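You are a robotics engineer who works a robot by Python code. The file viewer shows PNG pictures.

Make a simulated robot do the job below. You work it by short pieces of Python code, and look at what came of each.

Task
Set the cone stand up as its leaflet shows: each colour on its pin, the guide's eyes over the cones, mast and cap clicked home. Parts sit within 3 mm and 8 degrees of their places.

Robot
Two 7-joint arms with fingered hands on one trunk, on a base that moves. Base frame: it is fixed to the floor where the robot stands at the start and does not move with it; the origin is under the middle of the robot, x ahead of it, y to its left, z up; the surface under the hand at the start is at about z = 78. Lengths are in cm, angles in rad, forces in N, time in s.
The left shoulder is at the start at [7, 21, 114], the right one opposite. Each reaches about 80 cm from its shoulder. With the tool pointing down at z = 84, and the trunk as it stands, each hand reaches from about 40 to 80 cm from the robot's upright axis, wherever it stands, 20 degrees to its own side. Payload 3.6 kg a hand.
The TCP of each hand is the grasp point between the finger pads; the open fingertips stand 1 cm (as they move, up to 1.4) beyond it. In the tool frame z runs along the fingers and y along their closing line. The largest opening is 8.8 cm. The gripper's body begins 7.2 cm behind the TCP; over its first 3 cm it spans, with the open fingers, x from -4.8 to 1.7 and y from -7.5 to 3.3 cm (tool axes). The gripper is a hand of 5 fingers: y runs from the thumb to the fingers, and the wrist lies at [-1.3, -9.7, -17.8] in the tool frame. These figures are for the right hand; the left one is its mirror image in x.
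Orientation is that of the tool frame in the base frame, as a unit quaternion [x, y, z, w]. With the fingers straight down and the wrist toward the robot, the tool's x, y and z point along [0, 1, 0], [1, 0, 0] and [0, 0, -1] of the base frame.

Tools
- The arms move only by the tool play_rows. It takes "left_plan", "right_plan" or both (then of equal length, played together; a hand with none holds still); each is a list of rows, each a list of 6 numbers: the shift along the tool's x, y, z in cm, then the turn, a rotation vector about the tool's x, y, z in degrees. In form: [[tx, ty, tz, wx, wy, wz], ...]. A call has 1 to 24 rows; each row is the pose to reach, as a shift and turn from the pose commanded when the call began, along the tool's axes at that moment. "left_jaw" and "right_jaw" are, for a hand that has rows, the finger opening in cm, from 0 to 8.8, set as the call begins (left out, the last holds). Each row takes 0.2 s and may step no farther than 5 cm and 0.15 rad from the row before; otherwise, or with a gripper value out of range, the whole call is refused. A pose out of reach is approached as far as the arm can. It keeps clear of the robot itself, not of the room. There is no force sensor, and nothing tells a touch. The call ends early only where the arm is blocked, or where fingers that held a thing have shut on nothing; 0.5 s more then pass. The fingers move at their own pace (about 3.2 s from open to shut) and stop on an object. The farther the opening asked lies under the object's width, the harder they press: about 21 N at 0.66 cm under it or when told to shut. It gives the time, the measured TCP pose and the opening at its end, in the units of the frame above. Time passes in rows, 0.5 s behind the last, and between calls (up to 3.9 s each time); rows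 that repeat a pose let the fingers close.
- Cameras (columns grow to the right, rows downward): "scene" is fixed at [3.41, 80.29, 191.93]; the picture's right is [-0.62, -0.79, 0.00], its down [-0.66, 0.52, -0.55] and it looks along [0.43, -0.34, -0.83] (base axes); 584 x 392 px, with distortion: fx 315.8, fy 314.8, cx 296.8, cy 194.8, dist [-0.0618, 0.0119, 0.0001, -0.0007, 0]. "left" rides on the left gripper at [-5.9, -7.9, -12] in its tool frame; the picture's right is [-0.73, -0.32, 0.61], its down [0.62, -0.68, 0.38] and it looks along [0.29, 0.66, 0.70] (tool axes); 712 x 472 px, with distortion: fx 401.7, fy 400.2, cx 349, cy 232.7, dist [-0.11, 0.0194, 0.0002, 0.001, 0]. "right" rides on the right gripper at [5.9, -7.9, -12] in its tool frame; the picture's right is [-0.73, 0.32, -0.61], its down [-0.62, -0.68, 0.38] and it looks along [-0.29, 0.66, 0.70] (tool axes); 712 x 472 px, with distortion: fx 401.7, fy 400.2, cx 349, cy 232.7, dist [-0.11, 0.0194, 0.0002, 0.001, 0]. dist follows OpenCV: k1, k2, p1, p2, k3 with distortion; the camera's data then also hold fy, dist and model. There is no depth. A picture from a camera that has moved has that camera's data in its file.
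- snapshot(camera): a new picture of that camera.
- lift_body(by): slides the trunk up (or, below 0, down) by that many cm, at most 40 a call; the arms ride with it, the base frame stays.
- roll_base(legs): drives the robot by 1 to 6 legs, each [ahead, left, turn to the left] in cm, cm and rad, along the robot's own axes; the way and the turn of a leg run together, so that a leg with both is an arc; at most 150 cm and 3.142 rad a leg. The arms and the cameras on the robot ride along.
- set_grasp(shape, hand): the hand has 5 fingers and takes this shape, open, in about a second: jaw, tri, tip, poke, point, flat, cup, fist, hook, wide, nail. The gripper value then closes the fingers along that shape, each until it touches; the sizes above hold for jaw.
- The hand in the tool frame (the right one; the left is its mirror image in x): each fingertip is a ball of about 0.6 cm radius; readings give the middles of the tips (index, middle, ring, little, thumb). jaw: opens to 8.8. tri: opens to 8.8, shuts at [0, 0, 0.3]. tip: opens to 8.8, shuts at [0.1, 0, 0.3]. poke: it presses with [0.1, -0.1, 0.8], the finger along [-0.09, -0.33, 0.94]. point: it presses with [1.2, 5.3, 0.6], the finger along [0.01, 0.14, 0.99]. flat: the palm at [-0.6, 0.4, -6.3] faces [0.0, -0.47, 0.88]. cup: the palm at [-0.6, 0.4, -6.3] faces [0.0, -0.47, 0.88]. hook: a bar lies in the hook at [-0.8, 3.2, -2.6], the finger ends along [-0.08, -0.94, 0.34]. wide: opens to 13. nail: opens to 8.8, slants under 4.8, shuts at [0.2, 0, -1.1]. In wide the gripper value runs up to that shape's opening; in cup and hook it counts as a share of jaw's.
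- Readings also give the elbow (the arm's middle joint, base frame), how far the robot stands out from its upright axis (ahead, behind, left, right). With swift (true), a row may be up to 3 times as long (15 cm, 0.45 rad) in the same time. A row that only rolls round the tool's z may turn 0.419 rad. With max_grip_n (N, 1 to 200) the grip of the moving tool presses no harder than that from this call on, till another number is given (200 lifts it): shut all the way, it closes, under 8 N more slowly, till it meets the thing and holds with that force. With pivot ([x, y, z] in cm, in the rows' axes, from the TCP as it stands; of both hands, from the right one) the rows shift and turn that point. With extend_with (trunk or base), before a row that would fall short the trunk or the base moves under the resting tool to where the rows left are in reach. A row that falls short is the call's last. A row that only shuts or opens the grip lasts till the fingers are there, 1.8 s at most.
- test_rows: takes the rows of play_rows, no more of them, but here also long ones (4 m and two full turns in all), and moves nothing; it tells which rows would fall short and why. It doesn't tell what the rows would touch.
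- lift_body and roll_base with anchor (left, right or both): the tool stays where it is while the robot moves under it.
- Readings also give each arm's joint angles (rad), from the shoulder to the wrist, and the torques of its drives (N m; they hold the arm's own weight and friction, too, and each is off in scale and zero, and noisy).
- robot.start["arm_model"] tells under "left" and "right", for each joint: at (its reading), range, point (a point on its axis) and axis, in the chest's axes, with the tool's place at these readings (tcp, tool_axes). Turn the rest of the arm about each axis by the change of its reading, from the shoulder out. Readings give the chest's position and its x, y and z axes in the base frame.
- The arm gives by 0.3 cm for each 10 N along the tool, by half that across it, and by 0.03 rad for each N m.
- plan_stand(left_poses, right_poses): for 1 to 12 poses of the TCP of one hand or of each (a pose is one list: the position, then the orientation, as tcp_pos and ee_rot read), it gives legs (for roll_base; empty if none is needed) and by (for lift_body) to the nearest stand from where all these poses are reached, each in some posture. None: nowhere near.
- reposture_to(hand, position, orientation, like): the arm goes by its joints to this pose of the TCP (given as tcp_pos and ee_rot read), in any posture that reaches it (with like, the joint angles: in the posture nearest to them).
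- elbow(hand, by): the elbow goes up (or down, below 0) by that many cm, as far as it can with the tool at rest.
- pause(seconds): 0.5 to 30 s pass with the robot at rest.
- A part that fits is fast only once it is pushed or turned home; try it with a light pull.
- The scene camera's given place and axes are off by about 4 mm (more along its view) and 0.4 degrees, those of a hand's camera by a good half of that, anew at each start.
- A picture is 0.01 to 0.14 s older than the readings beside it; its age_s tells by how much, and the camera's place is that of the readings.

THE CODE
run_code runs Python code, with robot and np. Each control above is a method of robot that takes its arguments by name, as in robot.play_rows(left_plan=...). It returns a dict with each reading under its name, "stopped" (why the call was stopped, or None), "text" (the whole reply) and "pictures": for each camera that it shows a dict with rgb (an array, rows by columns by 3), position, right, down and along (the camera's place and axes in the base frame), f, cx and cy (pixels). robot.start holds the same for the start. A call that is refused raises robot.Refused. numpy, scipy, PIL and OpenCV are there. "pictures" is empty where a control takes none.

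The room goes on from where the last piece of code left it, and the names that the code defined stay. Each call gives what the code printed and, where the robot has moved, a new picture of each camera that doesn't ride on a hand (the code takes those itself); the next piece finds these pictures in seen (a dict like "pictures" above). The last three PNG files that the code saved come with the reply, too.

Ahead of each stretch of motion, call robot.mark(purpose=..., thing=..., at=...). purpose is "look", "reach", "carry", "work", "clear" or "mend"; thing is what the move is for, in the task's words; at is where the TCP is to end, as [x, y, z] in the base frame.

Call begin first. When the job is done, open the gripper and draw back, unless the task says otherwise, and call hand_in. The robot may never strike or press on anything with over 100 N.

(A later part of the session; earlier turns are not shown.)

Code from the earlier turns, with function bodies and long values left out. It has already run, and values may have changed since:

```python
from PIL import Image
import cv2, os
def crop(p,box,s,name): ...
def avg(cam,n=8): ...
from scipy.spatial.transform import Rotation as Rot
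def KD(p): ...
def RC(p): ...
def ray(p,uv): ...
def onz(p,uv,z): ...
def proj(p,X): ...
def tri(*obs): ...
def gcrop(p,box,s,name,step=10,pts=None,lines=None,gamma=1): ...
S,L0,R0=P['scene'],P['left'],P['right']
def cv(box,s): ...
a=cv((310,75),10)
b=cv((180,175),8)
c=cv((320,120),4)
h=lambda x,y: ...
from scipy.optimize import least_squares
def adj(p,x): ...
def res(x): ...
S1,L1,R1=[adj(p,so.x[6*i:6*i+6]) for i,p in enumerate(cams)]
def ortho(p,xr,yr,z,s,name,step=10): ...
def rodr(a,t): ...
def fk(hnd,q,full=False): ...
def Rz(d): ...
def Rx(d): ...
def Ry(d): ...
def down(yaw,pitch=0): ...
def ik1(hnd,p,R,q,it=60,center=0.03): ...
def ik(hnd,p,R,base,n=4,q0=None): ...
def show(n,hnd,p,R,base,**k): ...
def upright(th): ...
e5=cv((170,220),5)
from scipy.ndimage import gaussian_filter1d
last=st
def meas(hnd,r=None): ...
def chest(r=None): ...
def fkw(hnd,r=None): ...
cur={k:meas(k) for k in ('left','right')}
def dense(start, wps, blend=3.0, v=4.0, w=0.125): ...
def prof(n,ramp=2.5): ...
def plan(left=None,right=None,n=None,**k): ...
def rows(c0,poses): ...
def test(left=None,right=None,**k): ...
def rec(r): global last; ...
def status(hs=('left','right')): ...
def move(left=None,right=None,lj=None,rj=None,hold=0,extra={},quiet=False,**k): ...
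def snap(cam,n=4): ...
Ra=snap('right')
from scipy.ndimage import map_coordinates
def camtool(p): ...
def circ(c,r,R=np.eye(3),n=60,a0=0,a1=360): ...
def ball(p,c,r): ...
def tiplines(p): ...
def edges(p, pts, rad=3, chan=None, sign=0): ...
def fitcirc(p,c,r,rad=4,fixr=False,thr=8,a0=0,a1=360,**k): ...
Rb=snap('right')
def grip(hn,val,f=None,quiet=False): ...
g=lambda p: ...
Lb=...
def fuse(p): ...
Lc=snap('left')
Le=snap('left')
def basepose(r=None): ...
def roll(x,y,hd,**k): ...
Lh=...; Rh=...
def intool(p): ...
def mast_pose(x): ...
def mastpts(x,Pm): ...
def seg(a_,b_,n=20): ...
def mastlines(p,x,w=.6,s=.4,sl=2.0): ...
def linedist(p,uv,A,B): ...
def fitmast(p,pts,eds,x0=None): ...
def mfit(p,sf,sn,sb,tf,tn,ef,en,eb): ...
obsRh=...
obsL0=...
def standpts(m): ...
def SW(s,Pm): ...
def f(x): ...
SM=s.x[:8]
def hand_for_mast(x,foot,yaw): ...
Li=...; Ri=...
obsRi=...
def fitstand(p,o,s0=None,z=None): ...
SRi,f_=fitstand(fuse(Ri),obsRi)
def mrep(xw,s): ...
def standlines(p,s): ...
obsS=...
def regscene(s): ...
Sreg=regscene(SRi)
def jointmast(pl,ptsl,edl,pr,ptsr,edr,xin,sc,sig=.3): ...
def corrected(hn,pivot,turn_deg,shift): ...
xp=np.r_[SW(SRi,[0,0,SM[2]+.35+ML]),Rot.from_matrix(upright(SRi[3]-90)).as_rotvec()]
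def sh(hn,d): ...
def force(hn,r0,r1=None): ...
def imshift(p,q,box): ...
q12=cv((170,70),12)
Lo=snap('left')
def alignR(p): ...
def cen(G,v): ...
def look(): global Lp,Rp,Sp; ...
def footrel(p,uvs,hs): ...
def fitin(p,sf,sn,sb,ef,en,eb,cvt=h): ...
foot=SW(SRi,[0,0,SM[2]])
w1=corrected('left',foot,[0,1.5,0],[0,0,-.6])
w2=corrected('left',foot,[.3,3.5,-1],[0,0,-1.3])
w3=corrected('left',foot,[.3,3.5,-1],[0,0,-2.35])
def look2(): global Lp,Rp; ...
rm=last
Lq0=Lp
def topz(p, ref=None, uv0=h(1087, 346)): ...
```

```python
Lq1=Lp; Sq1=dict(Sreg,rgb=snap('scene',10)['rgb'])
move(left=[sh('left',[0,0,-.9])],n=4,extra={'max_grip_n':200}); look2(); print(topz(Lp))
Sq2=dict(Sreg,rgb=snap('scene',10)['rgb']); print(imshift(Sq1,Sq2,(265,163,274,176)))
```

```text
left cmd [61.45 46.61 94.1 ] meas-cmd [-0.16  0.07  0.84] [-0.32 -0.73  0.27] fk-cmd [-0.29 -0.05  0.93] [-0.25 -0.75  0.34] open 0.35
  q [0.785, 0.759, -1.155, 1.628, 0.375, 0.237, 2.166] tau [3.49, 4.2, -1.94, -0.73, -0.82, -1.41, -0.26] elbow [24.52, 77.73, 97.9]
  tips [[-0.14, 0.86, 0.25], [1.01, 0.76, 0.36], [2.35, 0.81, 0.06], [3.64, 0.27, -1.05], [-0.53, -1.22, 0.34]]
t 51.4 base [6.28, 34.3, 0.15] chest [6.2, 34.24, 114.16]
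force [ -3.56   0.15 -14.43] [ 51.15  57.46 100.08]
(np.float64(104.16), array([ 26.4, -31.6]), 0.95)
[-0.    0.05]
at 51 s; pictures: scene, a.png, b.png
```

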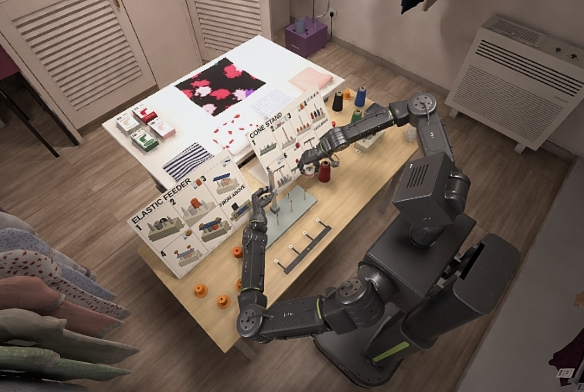

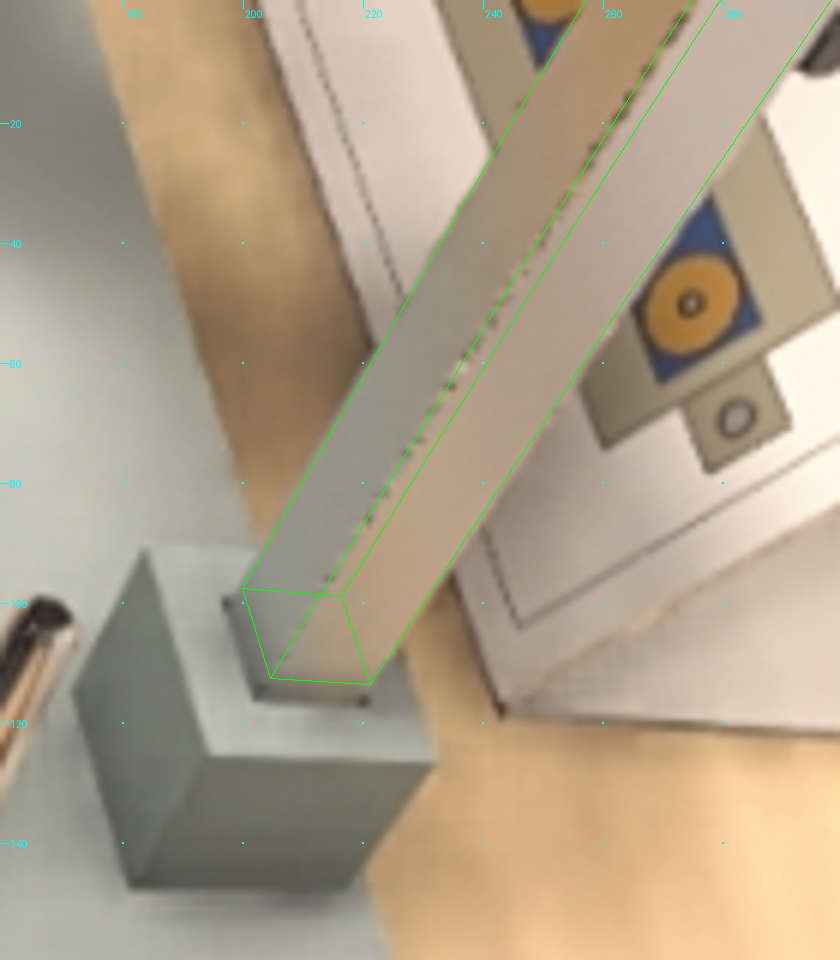

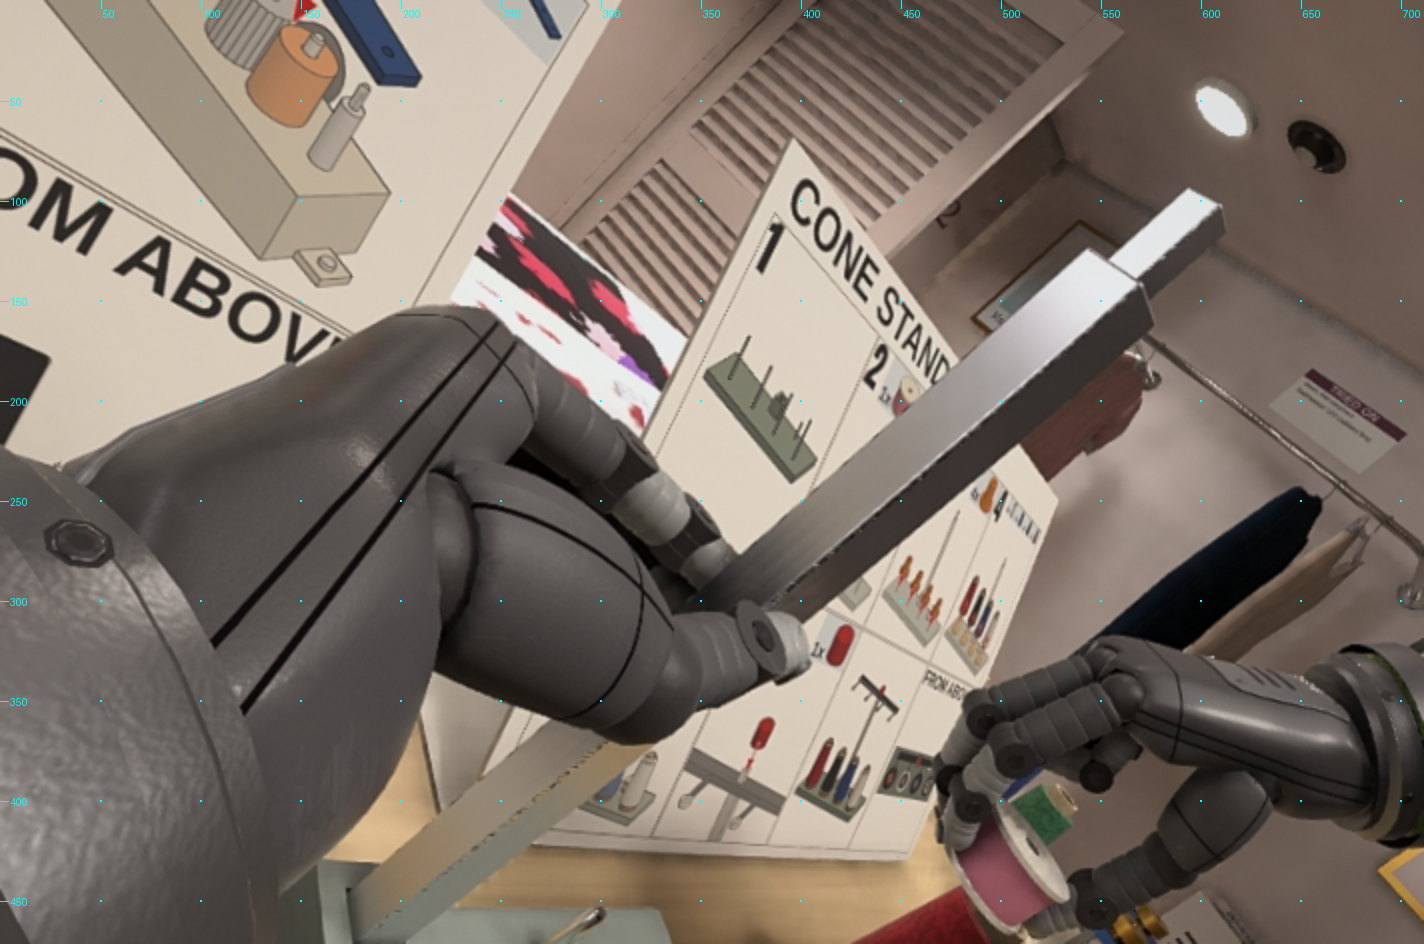

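```python
move(left=[sh('left',[0,0,1.65])],n=5,extra={'max_grip_n':10}); look2(); print(topz(Lp))
Sq3=dict(Sreg,rgb=snap('scene',10)['rgb']); print(imshift(Sq1,Sq3,(265,163,274,176)),imshift(Sq1,Sq3,(280,190,320,230)))
```

```text
left cmd [61.45 46.61 95.75] meas-cmd [-0.14  0.05 -0.02] [-0.05  0.21  0.39] fk-cmd [-0.25 -0.01  0.12] [0.12 0.1  0.44] open 0.49
  q [0.806, 0.78, -1.162, 1.667, 0.386, 0.199, 2.18] tau [12.43, 2.6, 8.63, 3.7, 0.45, 1.33, 0.11] elbow [24.22, 78.26, 98.8]
  tips [[-0.53, 0.87, 0.44], [0.89, 0.86, 0.36], [2.35, 0.81, 0.06], [3.64, 0.27, -1.05], [0.16, -1.38, 0.26]]
t 52.9 base [6.28, 34.3, 0.15] chest [6.48, 34.3, 114.19]
force [-0.34  1.    5.54] [ 51.32  57.35 101.02]
(np.float64(104.23), array([ 13.2, -15.2]), 0.97)
[-0.01 -0.02] [ 0. -0.]
at 53 s; pictures: scene, a.png, b.png
```

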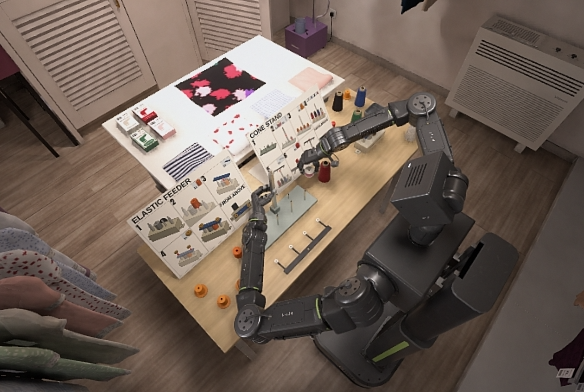

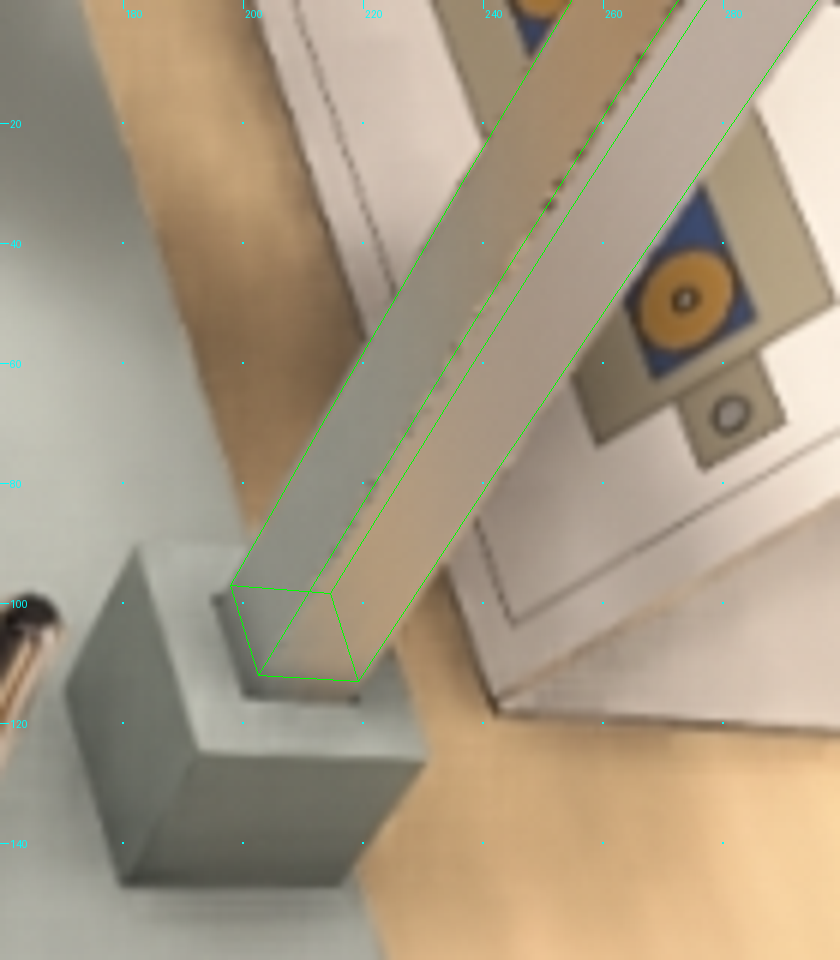

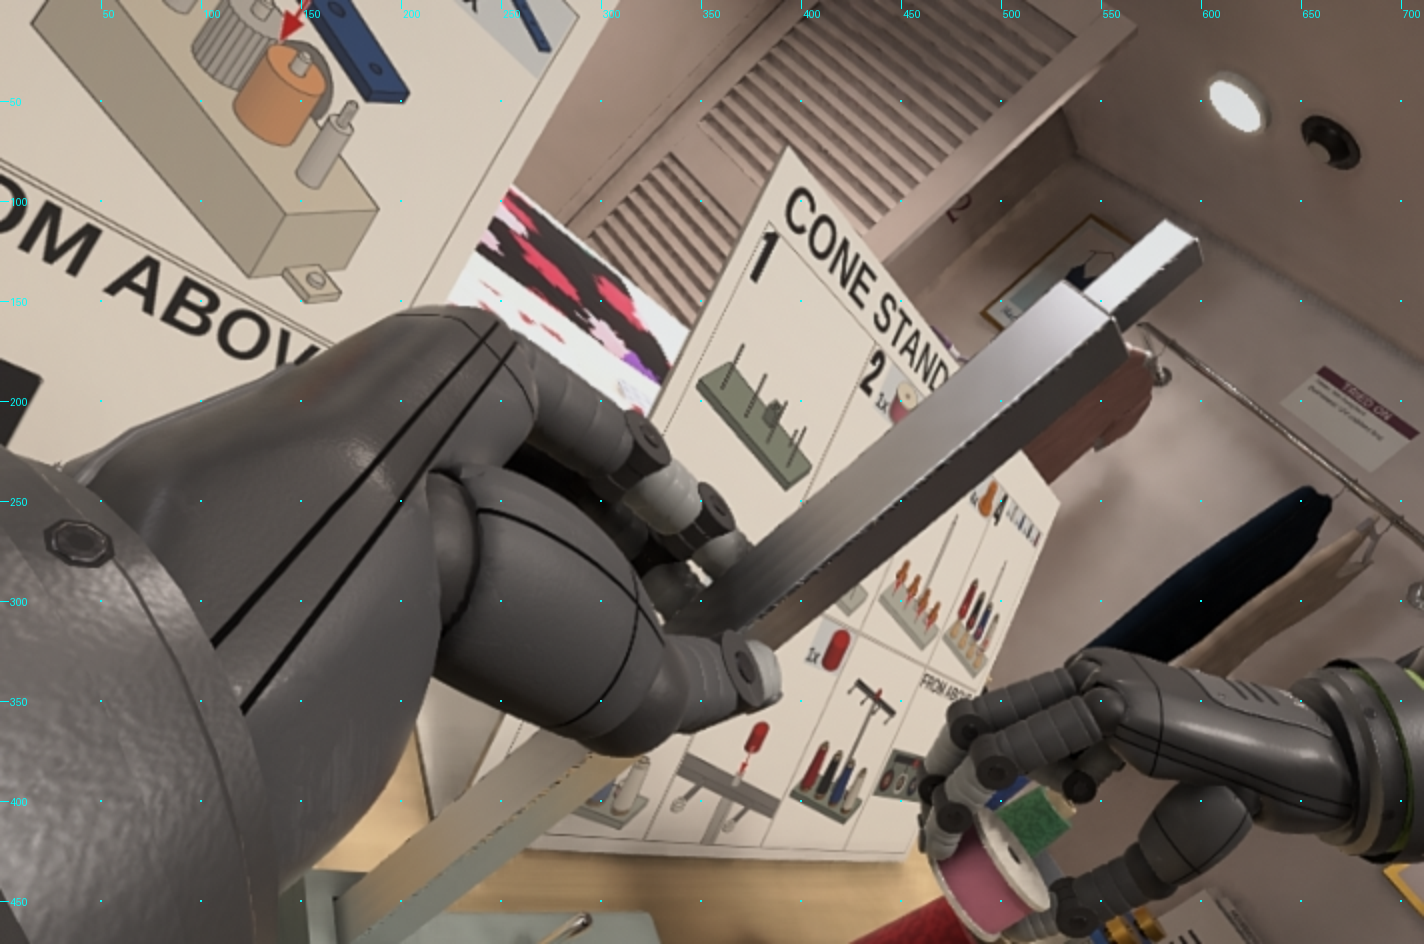

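```python
Lq=snap('left',8);Rq=snap('right',8)
tl_=tri((fuse(Rh),h(1060,56)),(fuse(Ri),h(1268,60)),(fuse(Lq),h(787,146)),(fuse(Li),h(655,267)));print(tl_)
bl_=tri((fuse(Rh),h(501,338)),(fuse(Ri),h(538,424)),(fuse(Lq),h(431,840)),(fuse(L0),c(464,235)));print(bl_)
br_=tri((fuse(R0),h(648,476)),(fuse(Lq),h(904,872)),(fuse(Lh),h(735,852)));print(br_)
tr2=tri((fuse(Li),h(494,117)),(fuse(Lq),h(579,17)),(fuse(L0),h(443,164)),(S1,(110+466/4-.5,60+354/4-.5)));print(tr2)
br2=tri((fuse(Rh),h(468,197)),(fuse(Ri),h(487,238)),(fuse(L0),c(274,417)));print(br2)
bl2=tri((fuse(L0),h(439,811)),(S1,(110+277/4-.5,60+877/4-.5)));print(bl2)
def mkplane(bl,br,t):
    u=br-bl;u[2]=0;W=np.linalg.norm(u);u/=W;v=t-bl;v-=u*(v@u);H=np.linalg.norm(v);return dict(o=bl,u=u,v=v/H,n=np.cross(u,v/H),W=W,H=H)
PL=[mkplane(bl_[0],br_[0],tl_[0]),mkplane(bl2[0]*[1,1,0]+[0,0,br2[0][2]],br2[0],tr2[0])]; print(PL)
SC=20
def pj(p,G):
    K,D_=KD(p); Xc=(G-p['position'])@RC(p); z=np.maximum(Xc[...,2],.1); x=Xc[...,0]/z; y=Xc[...,1]/z; r2=x*x+y*y; k=1+D_[0]*r2+D_[1]*r2*r2
    return np.stack([K[0,0]*(x*k+2*D_[2]*x*y+D_[3]*(r2+2*x*x))+K[0,2],K[1,1]*(y*k+D_[2]*(r2+2*y*y)+2*D_[3]*x*y)+K[1,2]],-1)
def plX(pl,xy): xy=np.asarray(xy,float); return pl['o']+xy[...,0:1]/SC*pl['u']+(pl['H']-xy[...,1:2]/SC)*pl['v']
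def rect(p,pl):
    xy=np.stack(np.meshgrid(np.arange(int(pl['W']*SC)),np.arange(int(pl['H']*SC))),-1); uv=np.clip(pj(p,plX(pl,xy)),-5000,5000).astype(np.float32)
    im=cv2.remap(g(p),uv[...,0],uv[...,1],cv2.INTER_CUBIC); ok=(uv[...,0]>2)&(uv[...,0]<709)&(uv[...,1]>2)&(uv[...,1]<469)
    J=np.stack([np.gradient(uv,axis=1),np.gradient(uv,axis=0)],-1)[::10,::10]; sv=np.linalg.svd(J,compute_uv=False)[...,1]*SC
    return im,ok,sv
Image.fromarray(np.vstack([np.hstack([rect(fuse(p),PL[0])[0] for p in row]) for row in ((R0,Rb),(Lq,Rq))]).clip(0,255).astype(np.uint8)).save('a.png')
```

```text
(array([ 81.67,  43.05, 104.41]), [0.11, 0.05, 0.22, 0.11])
(array([67.33, 40.66, 78.51]), [0.07, 0.07, 0.15, 0.09])
(array([74.19, -0.65, 78.7 ]), [0.12, 0.51, 0.47])
(array([ 82.16,  52.07, 103.26]), [1.31, 1.57, 0.57, 0.21])
(array([66.43, 49.76, 78.55]), [0.04, 0.06, 0.03])
(array([60.5 , 91.86, 77.29]), [0.15, 0.15])
[{'o': array([67.33, 40.66, 78.51]), 'u': array([ 0.16, -0.99,  0.  ]), 'v': array([0.48, 0.08, 0.87]), 'n': array([-0.86, -0.14,  0.49]), 'W': np.float64(41.87022946100026), 'H': np.float64(29.70146014225565)}, {'o': array([60.5 , 91.86, 78.55]), 'u': array([ 0.14, -0.99,  0.  ]), 'v': array([0.54, 0.08, 0.84]), 'n': array([-0.83, -0.12,  0.54]), 'W': np.float64(42.51334680298839), 'H': np.float64(29.38711837983832)}]
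at 53 s; pictures: a.png
```

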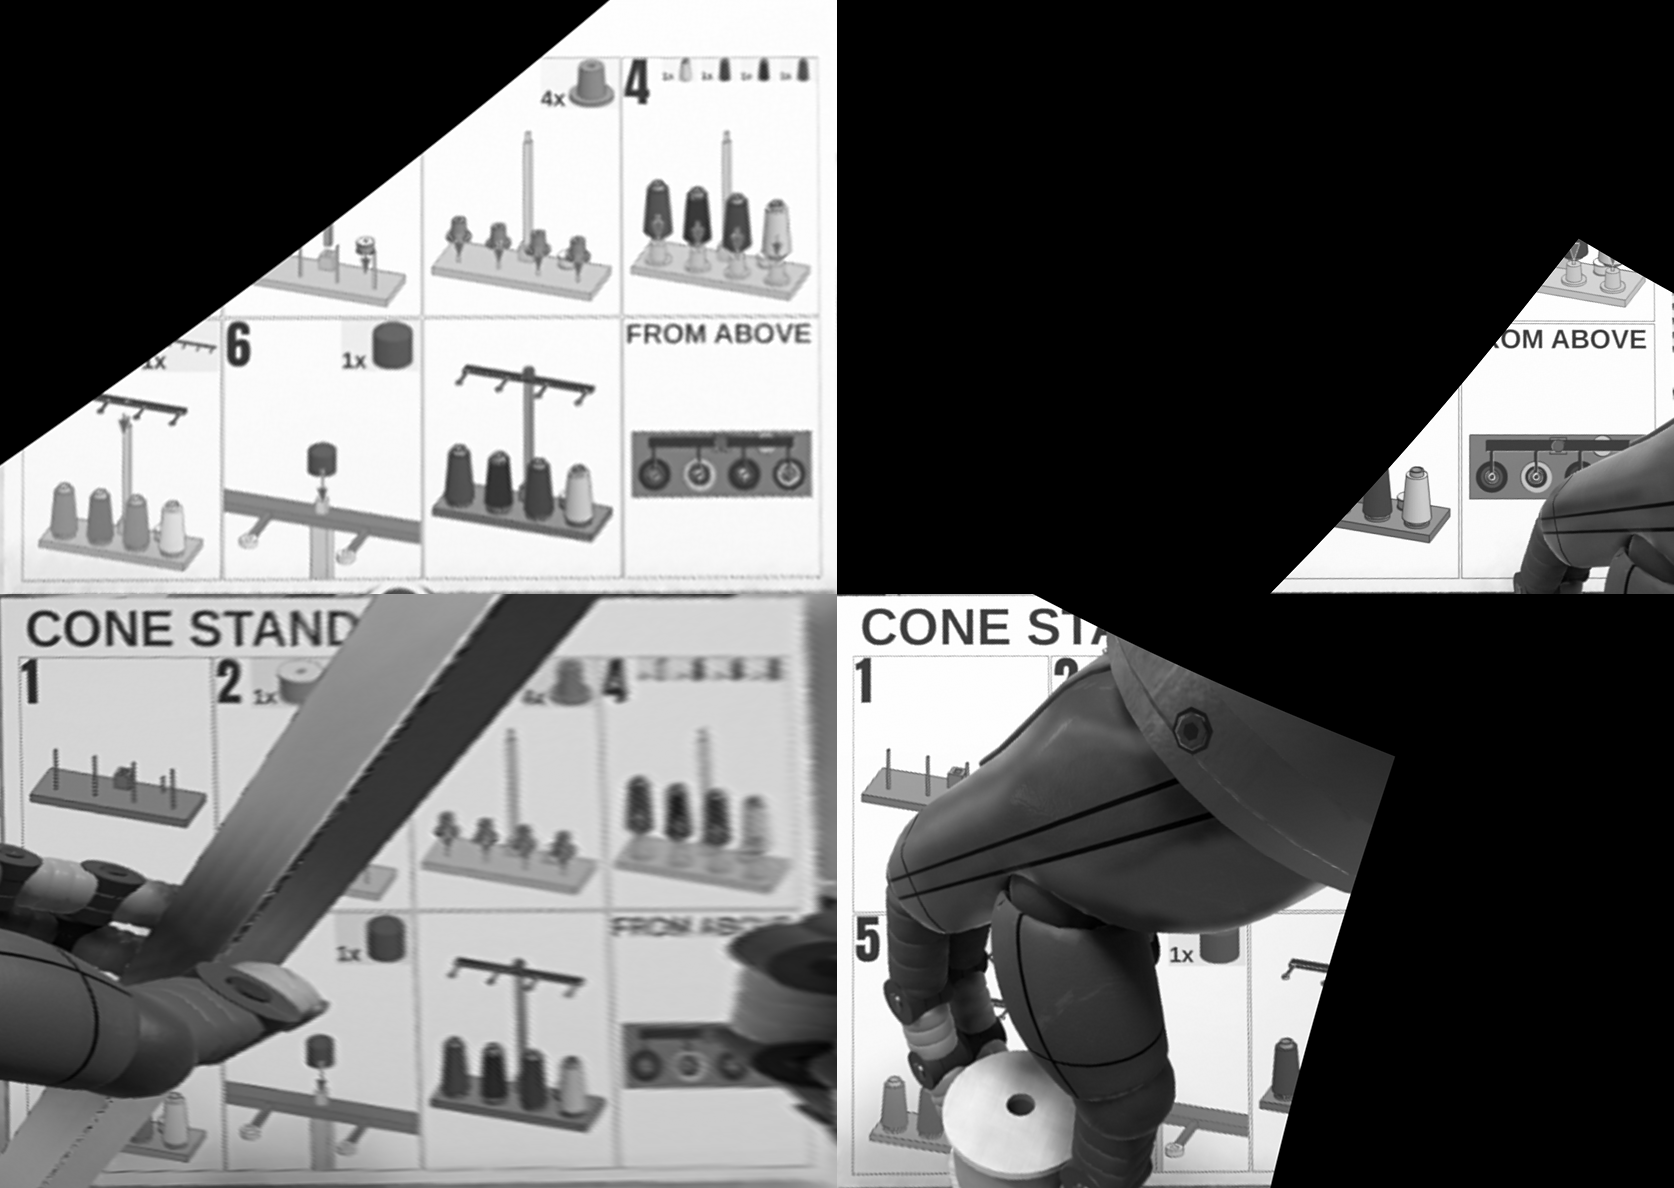

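```python
import time
from scipy.sparse import lil_matrix
PL[1]=dict(PL[0],o=br2[0]-42*PL[0]['u'])
HP=22
def subpix(m):
    _,mx,_,(x,y)=cv2.minMaxLoc(m)
    if not(0<x<m.shape[1]-1 and 0<y<m.shape[0]-1): return None
    gx=np.array([m[y,x+1]-m[y,x-1],m[y+1,x]-m[y-1,x]])/2; xy=(m[y+1,x+1]+m[y-1,x-1]-m[y+1,x-1]-m[y-1,x+1])/4
    H_=np.array([[m[y,x+1]+m[y,x-1]-2*mx,xy],[xy,m[y+1,x]+m[y-1,x]-2*mx]])
    if np.linalg.eigvalsh(H_).max()>-1.5e-3: return None
    return np.array([x,y])-np.linalg.solve(H_,gx),mx
def matchpatch(tm,im,ok,x,y,rad,thr=.88):
    x0,y0=max(x-HP-rad,0),max(y-HP-rad,0); B=im[y0:y+HP+rad+1,x0:x+HP+rad+1]
    if not ok[y,x] or min(B.shape)<2*HP+4: return None
    s=subpix(cv2.matchTemplate(B,tm,cv2.TM_CCOEFF_NORMED))
    if s is None or s[1]<thr: return None
    q=s[0]+[x0+HP,y0+HP]; xi,yi=q.round().astype(int)
    return q if ok[max(yi-HP,0):yi+HP,max(xi-HP,0):xi+HP].all() else None
def tracks(ps,rad):
    TR=[]
    for k,pl in enumerate(PL):
        Rs=[rect(p,pl) for p in ps]; Rs=[(cv2.GaussianBlur(a_,(0,0),1.2),b_,c_) for a_,b_,c_ in Rs]; cand=[]
        for i,(im,ok,sv) in enumerate(Rs):
            m=cv2.erode((ok&(cv2.dilate(im,np.ones((41,41)))>150)).astype(np.uint8),np.ones((2*HP+3,)*2),borderValue=0)
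            cs=cv2.goodFeaturesToTrack(im,150,.004,25,mask=m,blockSize=15)
            if cs is not None: cand+=[(-sv[int(y)//10,int(x)//10],i,int(x),int(y)) for x,y in cs[:,0]]
        done=[]
        for s_,i,x,y in sorted(cand):
            if -s_<4 or any(abs(x-u)<28 and abs(y-v)<28 for u,v in done): continue
            tm=Rs[i][0][y-HP:y+HP+1,x-HP:x+HP+1]; ob=[(i,pj(ps[i],plX(pl,[x,y])))]
            for j,(im,ok,sv) in enumerate(Rs):
                if j==i or sv[y//10,x//10]<2.5: continue
                q=matchpatch(tm,im,ok,x,y,rad)
                if q is not None: ob.append((j,pj(ps[j],plX(pl,q))))
            if len(ob)>=3 or (len(ob)==2 and rad<20): done.append((x,y)); TR.append(dict(k=k,xy=(x,y),ob=ob,tm=tm))
    return TR
PICS=[L0,R0,Ra,Rb,Lb,Lc,Le,Lh,Rh,Li,Ri,Lo,Lq,Rq]; NM='L0,R0,Ra,Rb,Lb,Lc,Le,Lh,Rh,Li,Ri,Lo,Lq,Rq'.split(','); STN=[0]*7+[1]*7
PF=[fuse(p) for p in PICS]
t0=time.time();TR=tracks(PF,36);print(len(TR),time.time()-t0,{NM[i]:sum(any(o[0]==i for o in t['ob']) for t in TR) for i in range(len(PICS))})
SOBS={0:obsL0,8:obsRh,10:obsRi,1:{'p4t':h(12,152),'p4b':h(13,265),'bt':h(14,111)}}
def planes(x):
    out=[]
    for k,pl in enumerate(PL):
        R=Rot.from_rotvec(x[3*k]*pl['u']+x[3*k+1]*pl['v']).as_matrix(); out.append(dict(pl,o=pl['o']+x[3*k+2]*pl['n'],u=R@pl['u'],v=R@pl['v'],n=R@pl['n']))
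    return out
def camof(i,x,n):
    p=PF[i]; o=6*n+(0 if p['cam']=='left' else 6); Rt=meas(p['cam'],p['r'])[1]
    q=adj(p,np.r_[Rt@x[o:o+3],Rt@x[o+3:o+6]]+x[6*i:6*i+6])
    if STN[i]:
        e=x[6*n+12:6*n+15]; bp=np.r_[basepose(p['r'])[:2],0]; q=adj(q,np.r_[[e[0],e[1],0]+np.cross([0,0,e[2]],q['position']-bp),0,0,e[2]])
    return q
def BA(TR):
    n=len(PF); G=6*n+15; idx=[[(ti,o[1]) for ti,t in enumerate(TR) for o in t['ob'] if o[0]==i] for i in range(n)]; kk=np.array([t['k'] for t in TR])
    TI=[np.array([a_ for a_,_ in l],int) for l in idx]; UV=[np.array([b_ for _,b_ in l]).reshape(-1,2) for l in idx]
    x0=np.r_[np.zeros(G+6),SM,SRi,np.array([t['xy'] for t in TR],float).ravel()/SC]; NG=G+18
    def f(x):
        pls=planes(x[G:G+6]); xy=x[NG:].reshape(-1,2)*SC; X=np.where(kk[:,None]==0,plX(pls[0],xy),plX(pls[1],xy)); cs=[camof(i,x,n) for i in range(n)]
        r=[((pj(cs[i],X[TI[i]])-UV[i])/.2).ravel() for i in range(n)]; D_=standpts(x[G+6:G+14])
        for i,o in SOBS.items(): r.append(((pj(cs[i],SW(x[G+14:G+18],[D_[k] for k in o]))-np.array(list(o.values())))/.35).ravel())
        r=np.concatenate(r); r=np.sign(r)*np.sqrt(4*np.log1p(r*r/4))
        return np.r_[r,(x[:6*n].reshape(n,6)/([.08]*3+[.002]*3)).ravel(),x[6*n:6*n+12]/(([.2]*3+[.004]*3)*2),x[6*n+12:G]/[.5,.5,.015]]
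    m=len(f(x0)); A=lil_matrix((m,len(x0)),dtype=int); A[:,:NG]=1; ti=np.repeat(np.concatenate(TI),2); rr=np.arange(len(ti)); A[rr,NG+2*ti]=1;A[rr,NG+2*ti+1]=1
    from scipy.optimize._numdiff import approx_derivative,group_columns
    A=A.tocsr();gr=group_columns(A); x=x0
    for it in range(30):
        r=f(x); J=approx_derivative(f,x,method='2-point',sparsity=(A,gr)); H_=(J.T@J).toarray(); dx=-np.linalg.solve(H_+1e-6*np.diag(np.diag(H_))+1e-6*np.eye(len(x)),J.T@r)
        cs_=[(np.sum(f(x+s_*dx)**2),s_) for s_ in (1,.5,.25,.1,.03)]; c_,s_=min(cs_)
        if c_>r@r-.05: break
        x=x+s_*dx
    print('it',it,'cost',r@r,m,'med px',np.median(np.abs(r[:len(ti)]))*.2)
    return x,[camof(i,x,n) for i in range(n)],planes(x[G:G+6])
xb,CB,PLn=BA(TR); n=len(PF); print(time.time()-t0)
def bashow(xb):
    print('mount L',xb[6*n:6*n+3],np.degrees(xb[6*n+3:6*n+6]),'R',xb[6*n+6:6*n+9],np.degrees(xb[6*n+9:6*n+12]),'base',xb[6*n+12:6*n+14],np.degrees(xb[6*n+14]),'SM',xb[6*n+21:6*n+29],'stand',xb[6*n+29:6*n+33])
    for i in range(n): print(NM[i],xb[6*i:6*i+3],np.degrees(xb[6*i+3:6*i+6]))
bashow(xb)
```

```text
107 1.3312077522277832 {'L0': 37, 'R0': 73, 'Ra': 34, 'Rb': 7, 'Lb': 14, 'Lc': 3, 'Le': 17, 'Lh': 35, 'Rh': 41, 'Li': 73, 'Ri': 24, 'Lo': 79, 'Lq': 81, 'Rq': 25}
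it 19 cost 879.2836906799225 1299 med px 0.037565443102799904
5.562636852264404
mount L [-0.17 -0.23 -0.53] [0.02 0.14 0.15] R [-0.08 -0.13 -0.17] [-0.02 -0.08  0.02] base [ 0.05 -0.12] -0.0332822573064278 SM [ 0.73  1.46  2.91 -5.57  8.37  0.02 -7.98  3.25] stand [61.49 46.3  79.73  9.02]
L0 [-0.01 -0.03  0.  ] [-0.03 -0.02  0.02]
R0 [0.09 0.02 0.05] [ 0.05 -0.02  0.02]
Ra [-0.05  0.03  0.01] [ 0.01  0.02 -0.01]
Rb [ 0.   -0.01 -0.  ] [-0.02  0.03  0.03]
Lb [ 0.01 -0.03 -0.03] [ 0.02  0.07 -0.07]
Lc [-0.    0.03 -0.  ] [0.01 0.01 0.04]
Le [-0.05 -0.01  0.02] [ 0.05 -0.02 -0.02]
Lh [-0.01  0.    0.  ] [ 0.02 -0.02  0.05]
Rh [ 0.03 -0.02 -0.04] [-0.04 -0.04 -0.02]
Li [-0.    0.05 -0.02] [-0.02  0.07 -0.01]
Ri [ 0.02  0.01 -0.02] [-0.03 -0.05 -0.01]
Lo [-0.   -0.04 -0.03] [ 0.04  0.01 -0.03]
Lq [0.02 0.09 0.03] [-0.04 -0.07  0.03]
Rq [-0.05 -0.08  0.04] [ 0.05  0.   -0.03]
at 53 s; pictures: none, as the robot has not moved
```

```python
PL=PLn; TR=tracks(CB,8); print(len(TR)); xb,CB,PLn=BA(TR); bashow(xb)
SM=xb[6*n+21:6*n+29].copy(); ST=xb[6*n+29:6*n+33].copy()
MO={'left':xb[6*n:6*n+6].copy(),'right':xb[6*n+6:6*n+12].copy()}
xy=xb[6*n+33:].reshape(-1,2)*SC; MAP=[]
for t,q in zip(TR,xy):
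    X=plX(PLn[t['k']],q); e=[np.linalg.norm(pj(CB[i],X)-uv) for i,uv in t['ob']]
    if e[0]<.3 and np.sum(np.array(e)<.3)>=2: MAP.append(dict(t,X=X))
print(len(MAP)); PL=PLn
def cal(p):
    Rt=meas(p['cam'],p['r'])[1]; m=MO[p['cam']]; return adj(fuse(p),np.r_[Rt@m[:3],Rt@m[3:]])
def loc(p,extra=(),verbose=True):
    q0=cal(p); q=q0
    for rad in (20,6):
        X=[];U=[]
        for k,pl in enumerate(PL):
            im,ok,sv=rect(q,pl); im=cv2.GaussianBlur(im,(0,0),1.2)
            for t in MAP:
                if t['k']!=k or sv[t['xy'][1]//10,t['xy'][0]//10]<2.5: continue
                m=matchpatch(t['tm'],im,ok,*t['xy'],rad)
                if m is not None: X.append(t['X']);U.append(pj(q,plX(pl,m)))
        nx=len(X)
        for X_,uv in extra: X.append(X_);U.append(uv)
        if not X: print('loc: no marks'); return q0
        X=np.array(X);U=np.array(U)
        def f(x):
            r=((pj(adj(q0,x),X)-U)/.2).ravel(); return np.r_[np.sign(r)*np.sqrt(4*np.log1p(r*r/4)),x[:3]/.12,x[3:]/.002]
        x=least_squares(lambda x:np.r_[(pj(adj(q0,x),X)-U).ravel()/.3,x[:3]/.12,x[3:]/.002],np.zeros(6),loss='soft_l1',x_scale='jac').x
        x=least_squares(f,x,x_scale='jac').x; q=adj(q0,x)
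    if verbose: print('loc',nx,'marks, px',np.median(np.linalg.norm(pj(q,X)-U,axis=1)).round(2),'shift',x[:3],np.degrees(x[3:]))
    return q
CBd=dict(zip(NM,CB))
for z in (79.8,80,80.2):
    print(z,[ (lambda o:(o[0][:2],round(float(o[1]),3)))(fitcirc(p,onz(p,uv,z),1.93)) for p,uv in ((CBd['R0'],e5(506,213)),(CBd['Ra'],h(512,682)),(CBd['Rb'],(352,299.5)))])
gcrop(Lq,(455,385,535,470),10,'a.png',20); gcrop(Rq,(270,235,400,360),8,'b.png',20)
```

```text
130
it 11 cost 286.7731034765184 1333 med px 0.03336293315153473
mount L [-0.19 -0.22 -0.54] [0.03 0.14 0.12] R [-0.08 -0.13 -0.18] [-0.02 -0.07  0.02] base [ 0.05 -0.14] -0.01957416520686527 SM [ 0.73  1.47  2.91 -5.57  8.37  0.02 -7.98  3.25] stand [61.48 46.29 79.73  9.02]
L0 [-0.03 -0.03  0.  ] [-0.03 -0.03  0.01]
R0 [0.09 0.02 0.04] [ 0.03 -0.02  0.02]
Ra [-0.06  0.02  0.  ] [0.   0.02 0.  ]
Rb [ 0.01  0.   -0.02] [-0.01 -0.02 -0.  ]
Lb [ 0.01 -0.03 -0.03] [ 0.01  0.06 -0.07]
Lc [ 0.02  0.03 -0.  ] [-0.    0.    0.03]
Le [-0.05 -0.01  0.02] [ 0.06 -0.02 -0.02]
Lh [-0.    0.01  0.01] [ 0.02 -0.01  0.04]
Rh [ 0.03 -0.02 -0.05] [-0.04 -0.05 -0.02]
Li [-0.01  0.05 -0.02] [-0.02  0.08 -0.01]
Ri [ 0.02  0.02 -0.03] [-0.06 -0.07 -0.03]
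Lo [-0.01 -0.04 -0.03] [ 0.04  0.02 -0.03]
Lq [0.01 0.09 0.03] [-0.04 -0.06  0.03]
Rq [-0.04 -0.1   0.08] [0.07 0.08 0.02]
121
79.8 [(array([65.08,  4.17]), 1.969), (array([65.03,  4.19]), 1.948), (array([65.18,  4.17]), 1.973)]
80 [(array([64.95,  4.22]), 1.96), (array([64.93,  4.22]), 1.929), (array([65.01,  4.22]), 1.939)]
80.2 [(array([64.82,  4.26]), 1.951), (array([64.83,  4.25]), 1.909), (array([64.84,  4.27]), 1.904)]
at 53 s; pictures: a.png, b.png
```

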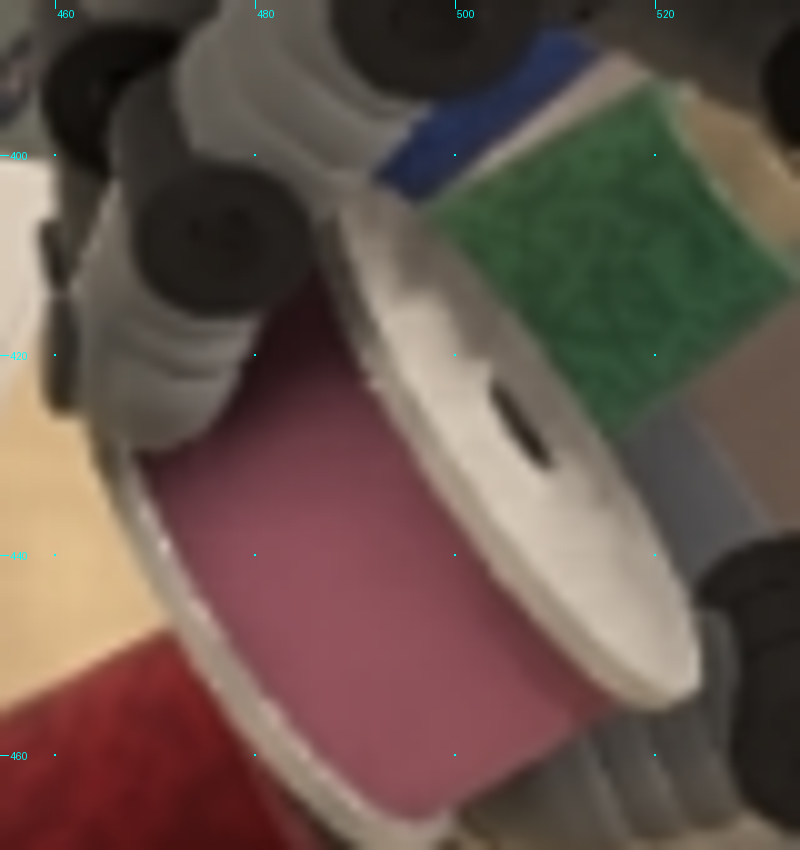

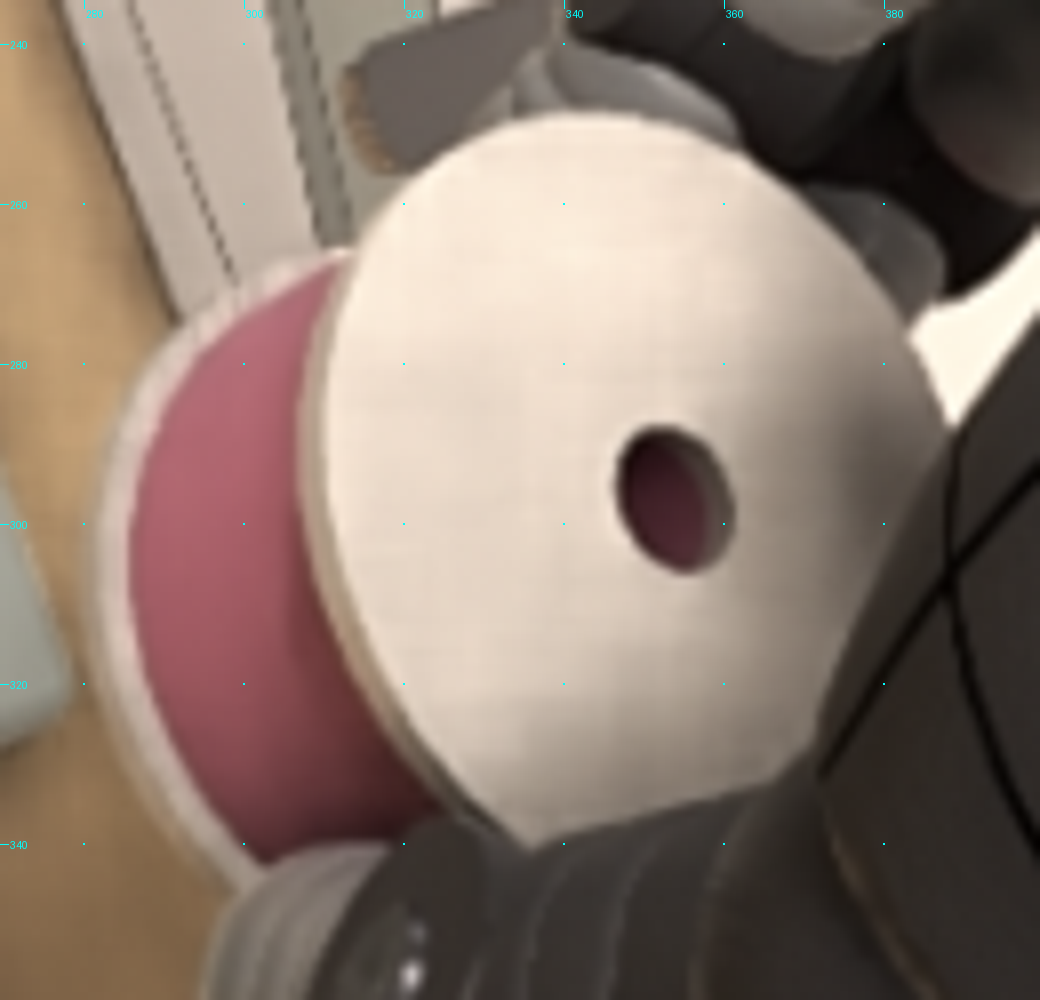

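```python
def axR(tilt): return Rot.from_rotvec([tilt[0],tilt[1],0]).as_matrix()
def arcpts(p,x,r,z,a0,a1,n):
    d=p['position']-x[:3]; az=np.degrees(np.arctan2(d[1],d[0])); R=axR(x[3:5])
    return circ(x[:3]+R[:,2]*z,r,R,n,az+a0,az+a1)
def edges2(p,pts,cen,rad,chan=None,sign=0):
    im=p['rgb'].astype(float); tg=np.gradient(pts,axis=0); nr=np.c_[tg[:,1],-tg[:,0]]; nr/=np.linalg.norm(nr,axis=1)[:,None]
    if ((pts-cen)*nr).sum()<0: nr=-nr
    s=np.arange(-rad-2,rad+2.01,.1); xy=pts[:,None]+s[None,:,None]*nr[:,None]
    pr=np.stack([map_coordinates(im[...,c],[xy[...,1],xy[...,0]],order=1,mode='nearest') for c in range(3)],-1)
    gq=gaussian_filter1d(pr,6,axis=1,order=1,mode='nearest')*10
    gq=np.linalg.norm(gq,axis=2) if chan is None else (gq@np.array(chan,float))*sign if sign else np.abs(gq@np.array(chan,float))
    gq=gq[:,20:-20]; i=gq.argmax(1); k=np.arange(len(pts)); st_=gq[k,i]*((i>0)&(i<gq.shape[1]-1))
    return xy[k,i+20],nr,st_
def fitobj(p,x0,arcs,rads=(6,3,1.5),tsig=.05,zfix=None,thr=6):
    x=np.array(x0,float)
    for rad in rads:
        O=[]
        for r,z,a0,a1,*o in arcs:
            n_=max(int((a1-a0)/6),8); pts=pj(p,arcpts(p,x,r,z,a0,a1,n_)); E,nr,sg=edges2(p,pts,pj(p,x[:3]+[0,0,z]),rad,*o); O.append((E,nr,sg>thr,n_))
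        def f(x):
            r_=np.concatenate([((pj(p,arcpts(p,x,*A[:4],n_))-E)*nr).sum(1)[m] for A,(E,nr,m,n_) in zip(arcs,O)])/.4
            return np.r_[r_,x[3:5]/tsig,0 if zfix is None else (x[2]-zfix)/.003]
        s=least_squares(lambda x:(lambda r_:np.r_[np.sign(r_[:-3])*np.sqrt(np.log1p(r_[:-3]**2/(rad/1.5)**2))*rad/1.5,r_[-3:]])(f(x)),x,x_scale=[.05,.05,.05,.02,.02]); x=s.x
    r_=f(x)[:-3]*.4
    return x,np.concatenate([E[m] for E,nr,m,_ in O]),(round(float(np.median(np.abs(r_))),2),int((np.abs(r_)<.6).sum()))
def arclines(p,x,arcs): return [pj(p,arcpts(p,x,*A[:4],40)) for A in arcs]
def calarc(p,x,A,rad=4):
    r,z=A[:2]
    for rad_ in (rad,2):
        E,nr,sg=edges2(p,pj(p,arcpts(p,x,r,z,A[2],A[3],40)),pj(p,x[:3]+[0,0,z]),rad_,*A[4:]); m=sg>5
        s=least_squares(lambda y:np.r_[((pj(p,arcpts(p,x,y[0],y[1],A[2],A[3],40))-E)*nr).sum(1)[m]],[r,z],loss='cauchy',f_scale=.3); r,z=s.x
    return (round(float(r),3),round(float(z),3))+tuple(A[2:])
xr=np.array([64.84,4.27,80.2,0,0])
BOB=[(1.905,0,-170,170),calarc(CBd['Rb'],xr,(.34,0,-180,180)),calarc(CBd['Rb'],xr,(1.7,-1.85,-75,10,[0,1,0],1))]; print(BOB)
xq,E,e=fitobj(CBd['Rq'],np.r_[onz(CBd['Rq'],(354,297),93.75),0,0],BOB); print(xq[:3],np.degrees(xq[3:]),e)
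print('stereo',tri((CBd['Rq'],pj(CBd['Rq'],xq[:3])),(CBd['Lq'],cv((455,385),10)(520,425))))
gcrop(CBd['Rq'],(270,235,400,360),8,'b.png',20,lines=arclines(CBd['Rq'],xq,BOB))
D=standpts(SM); D['hc']=np.array([0,0,SM[2]])
ex=[(SW(ST,D[k]),uv) for k,uv in obsS.items()]+[(xr[:3],a(345,812))]
def locscene(p):
    q=p
    for rad in (20,8):
        X=[];U=[]
        for k,pl in enumerate(PL):
            im,ok,sv=rect(q,pl)
            for t in MAP:
                if t['k']==k:
                    m=matchpatch(cv2.GaussianBlur(t['tm'],(0,0),3),im,ok,*t['xy'],rad,.8)
                    if m is not None: X.append(t['X']);U.append(pj(q,plX(pl,m)))
        X=np.array(X+[e_[0] for e_ in ex]);U=np.array(U+[e_[1] for e_ in ex])
        x=least_squares(lambda x:np.r_[(pj(adj(p,x),X)-U).ravel()/.2,x[:3]/.6,x[3:]/.007],np.zeros(6),loss='soft_l1',x_scale='jac').x; q=adj(p,x)
    print(len(X),x,np.median(np.abs(pj(q,X)-U))); return q
S3=locscene(S)
for k,o in {'ad1':[(S3,b(149,905)),(CBd['L0'],h(448,889))],'ad3':[(S3,b(485,859)),(CBd['L0'],h(591,918))],'red':[(S3,a(157,877)),(CBd['L0'],h(1147,53)),(CBd['R0'],h(357,311))],'ghole':[(S3,b(1027,591)),(CBd['L0'],c(779,1022))]}.items(): print(k,*tri(*o))
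for uv in (b(149,905),b(333,991),b(485,859),a(375,163)): print(onz(S3,uv,82.2))
```

```text
[(1.905, 0, -170, 170), (0.348, 0.003, -180, 180), (1.738, -2.029, -75, 10, [0, 1, 0], 1)]
[60.67 29.34 93.83] [ 0.67 -0.7 ] (0.08, 106)
stereo (array([60.62, 29.33, 93.87]), [0.01, 0.01])
110 [ 0.37 -0.07 -0.49  0.   -0.   -0.  ] 0.06620222422805
ad1 [51.3  86.91 81.99] [0.03, 0.03]
ad3 [43.98 74.11 81.91] [0.03, 0.03]
red [62.07 19.01 89.11] [0.13, 0.11, 0.06]
ghole [40.11 46.17 78.57] [0.0, 0.0]
[51.18 86.9  82.2 ]
[42.98 82.46 82.2 ]
[43.84 74.13 82.2 ]
[ 96.11 -27.02  82.2 ]
at 53 s; pictures: b.png
```

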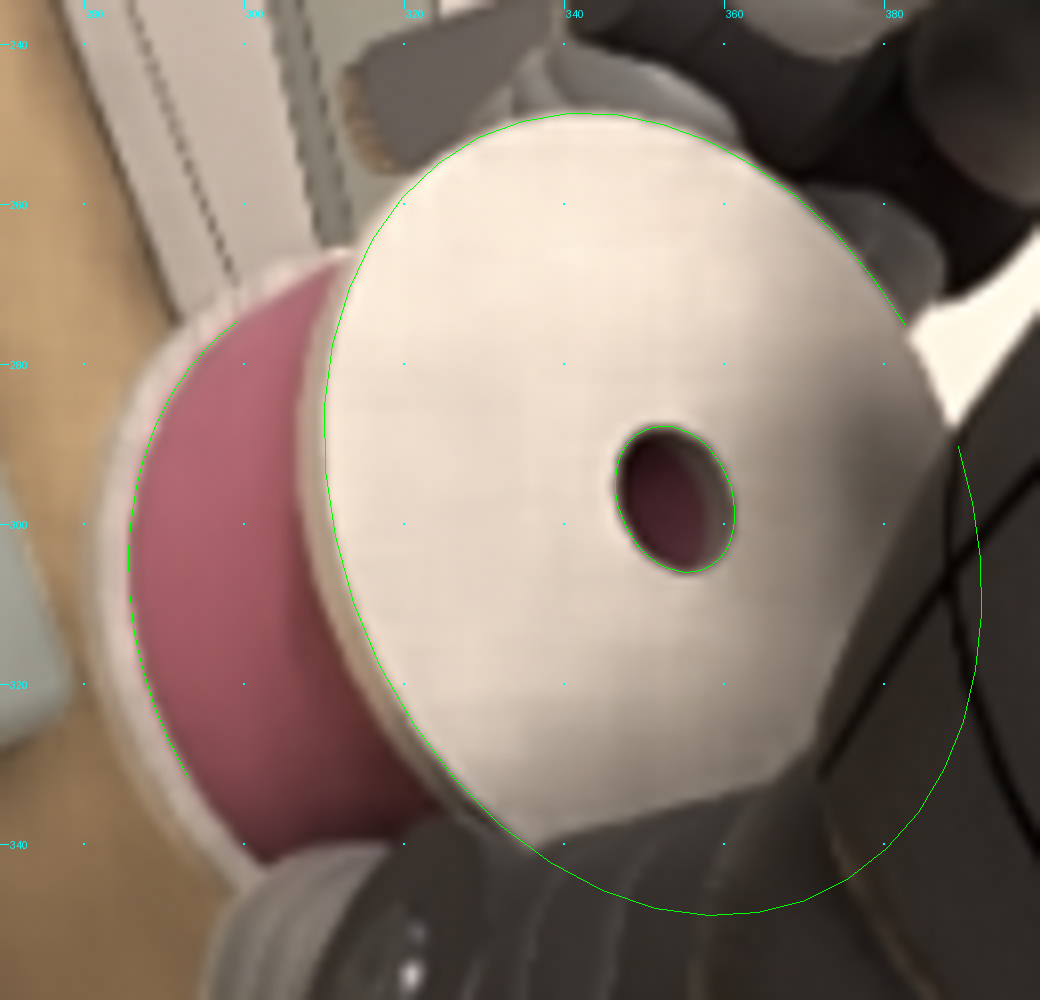

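```python
BOB[0]=(1.9,0,-170,170)
def hand_for(hn,x,top,yaw):
    # hand pose that stands the held thing (top centre and tilt x) upright at top, the hand heading yaw
    p,R=cur[hn]; R1=axR(x[3:5]).T; y=R1@R[:,1]; Rr=Rz(yaw-np.degrees(np.arctan2(y[1],y[0])))@R1
    return np.array(top)+Rr@(p-x[:3]),Rr@R
BP=SW(ST,D['bt']); PIN=[SW(ST,D['p%dt'%i]) for i in (1,2,3,4)]; print(BP,PIN)
hb=hand_for('right',xq,BP+[0,0,2.2+.45],12)
wr=[(hb[0]+[0,0,7.5],hb[1]),hb]
AD={'a':np.array([51.3,86.9,81.95]),'b':np.array([43.1,82.46,81.95]),'c':np.array([43.96,74.11,81.95])}
wl=[sh('left',[-1.6,6,.6]),([50,68,97],down(10)@Ry(-35)),(AD['c']+[0,0,6],down(15))]
t=test(left=wl,right=wr)
if 'every row is in reach' in t['text']:
    robot.mark(purpose='clear',thing='mast',at=[59.8,52.6,96.4])
    grip('left',4.5,10,quiet=True)
    robot.mark(purpose='carry',thing='bobbin',at=[62.6,38.5,80.6])
    move(left=wl,right=wr,extra={'max_grip_n':10},blend=2.5)
    Rr_=loc(snap('right'));Lr=loc(snap('left'))
    xq,E,e=fitobj(Rr_,np.r_[BP+[0,0,2.65],0,0],BOB,rads=(10,5,2,1.5)); print(xq[:3]-BP,np.degrees(xq[3:]),e)
    gcrop(Rr_,(0,0,712,472),2,'a.png',50,lines=arclines(Rr_,xq,BOB)+standlines(Rr_,ST)); gcrop(Lr,(0,0,712,472),2,'b.png',50,pts=pj(Lr,np.array(list(AD.values()))))
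```

```text
[62.75 38.41 82.98] [array([54.09, 57.27, 88.11]), array([55.35, 49.37, 88.11]), array([56.6 , 41.47, 88.11]), array([57.86, 33.57, 88.11])]
17 rows: left hand would fall short: row 9, 10, 11, 12, 13, 14, 15, 16, 17 (row 9: joint 3, 7 at its end (1 is at the shoulder); short by 2.1 cm and 0.105 rad; another posture of the arm reaches the last pose; with extend_with the robot looks for a place from which the rows are in reach)
left fingertips at the last pose, as now bent (base frame): [[44.7, 73.9, 87.7], [44.3, 75.2, 87.7], [43.9, 76.5, 88.1], [43.1, 77.7, 89.1], [42.4, 74.0, 87.8]]
right fingertips at the last pose, as now bent (base frame): [[64.4, 39.7, 84.2], [64.6, 38.2, 84.2], [62.8, 36.5, 90.0], [62.9, 35.5, 90.4], [60.2, 38.1, 84.2]]
at 53 s; pictures: scene
```

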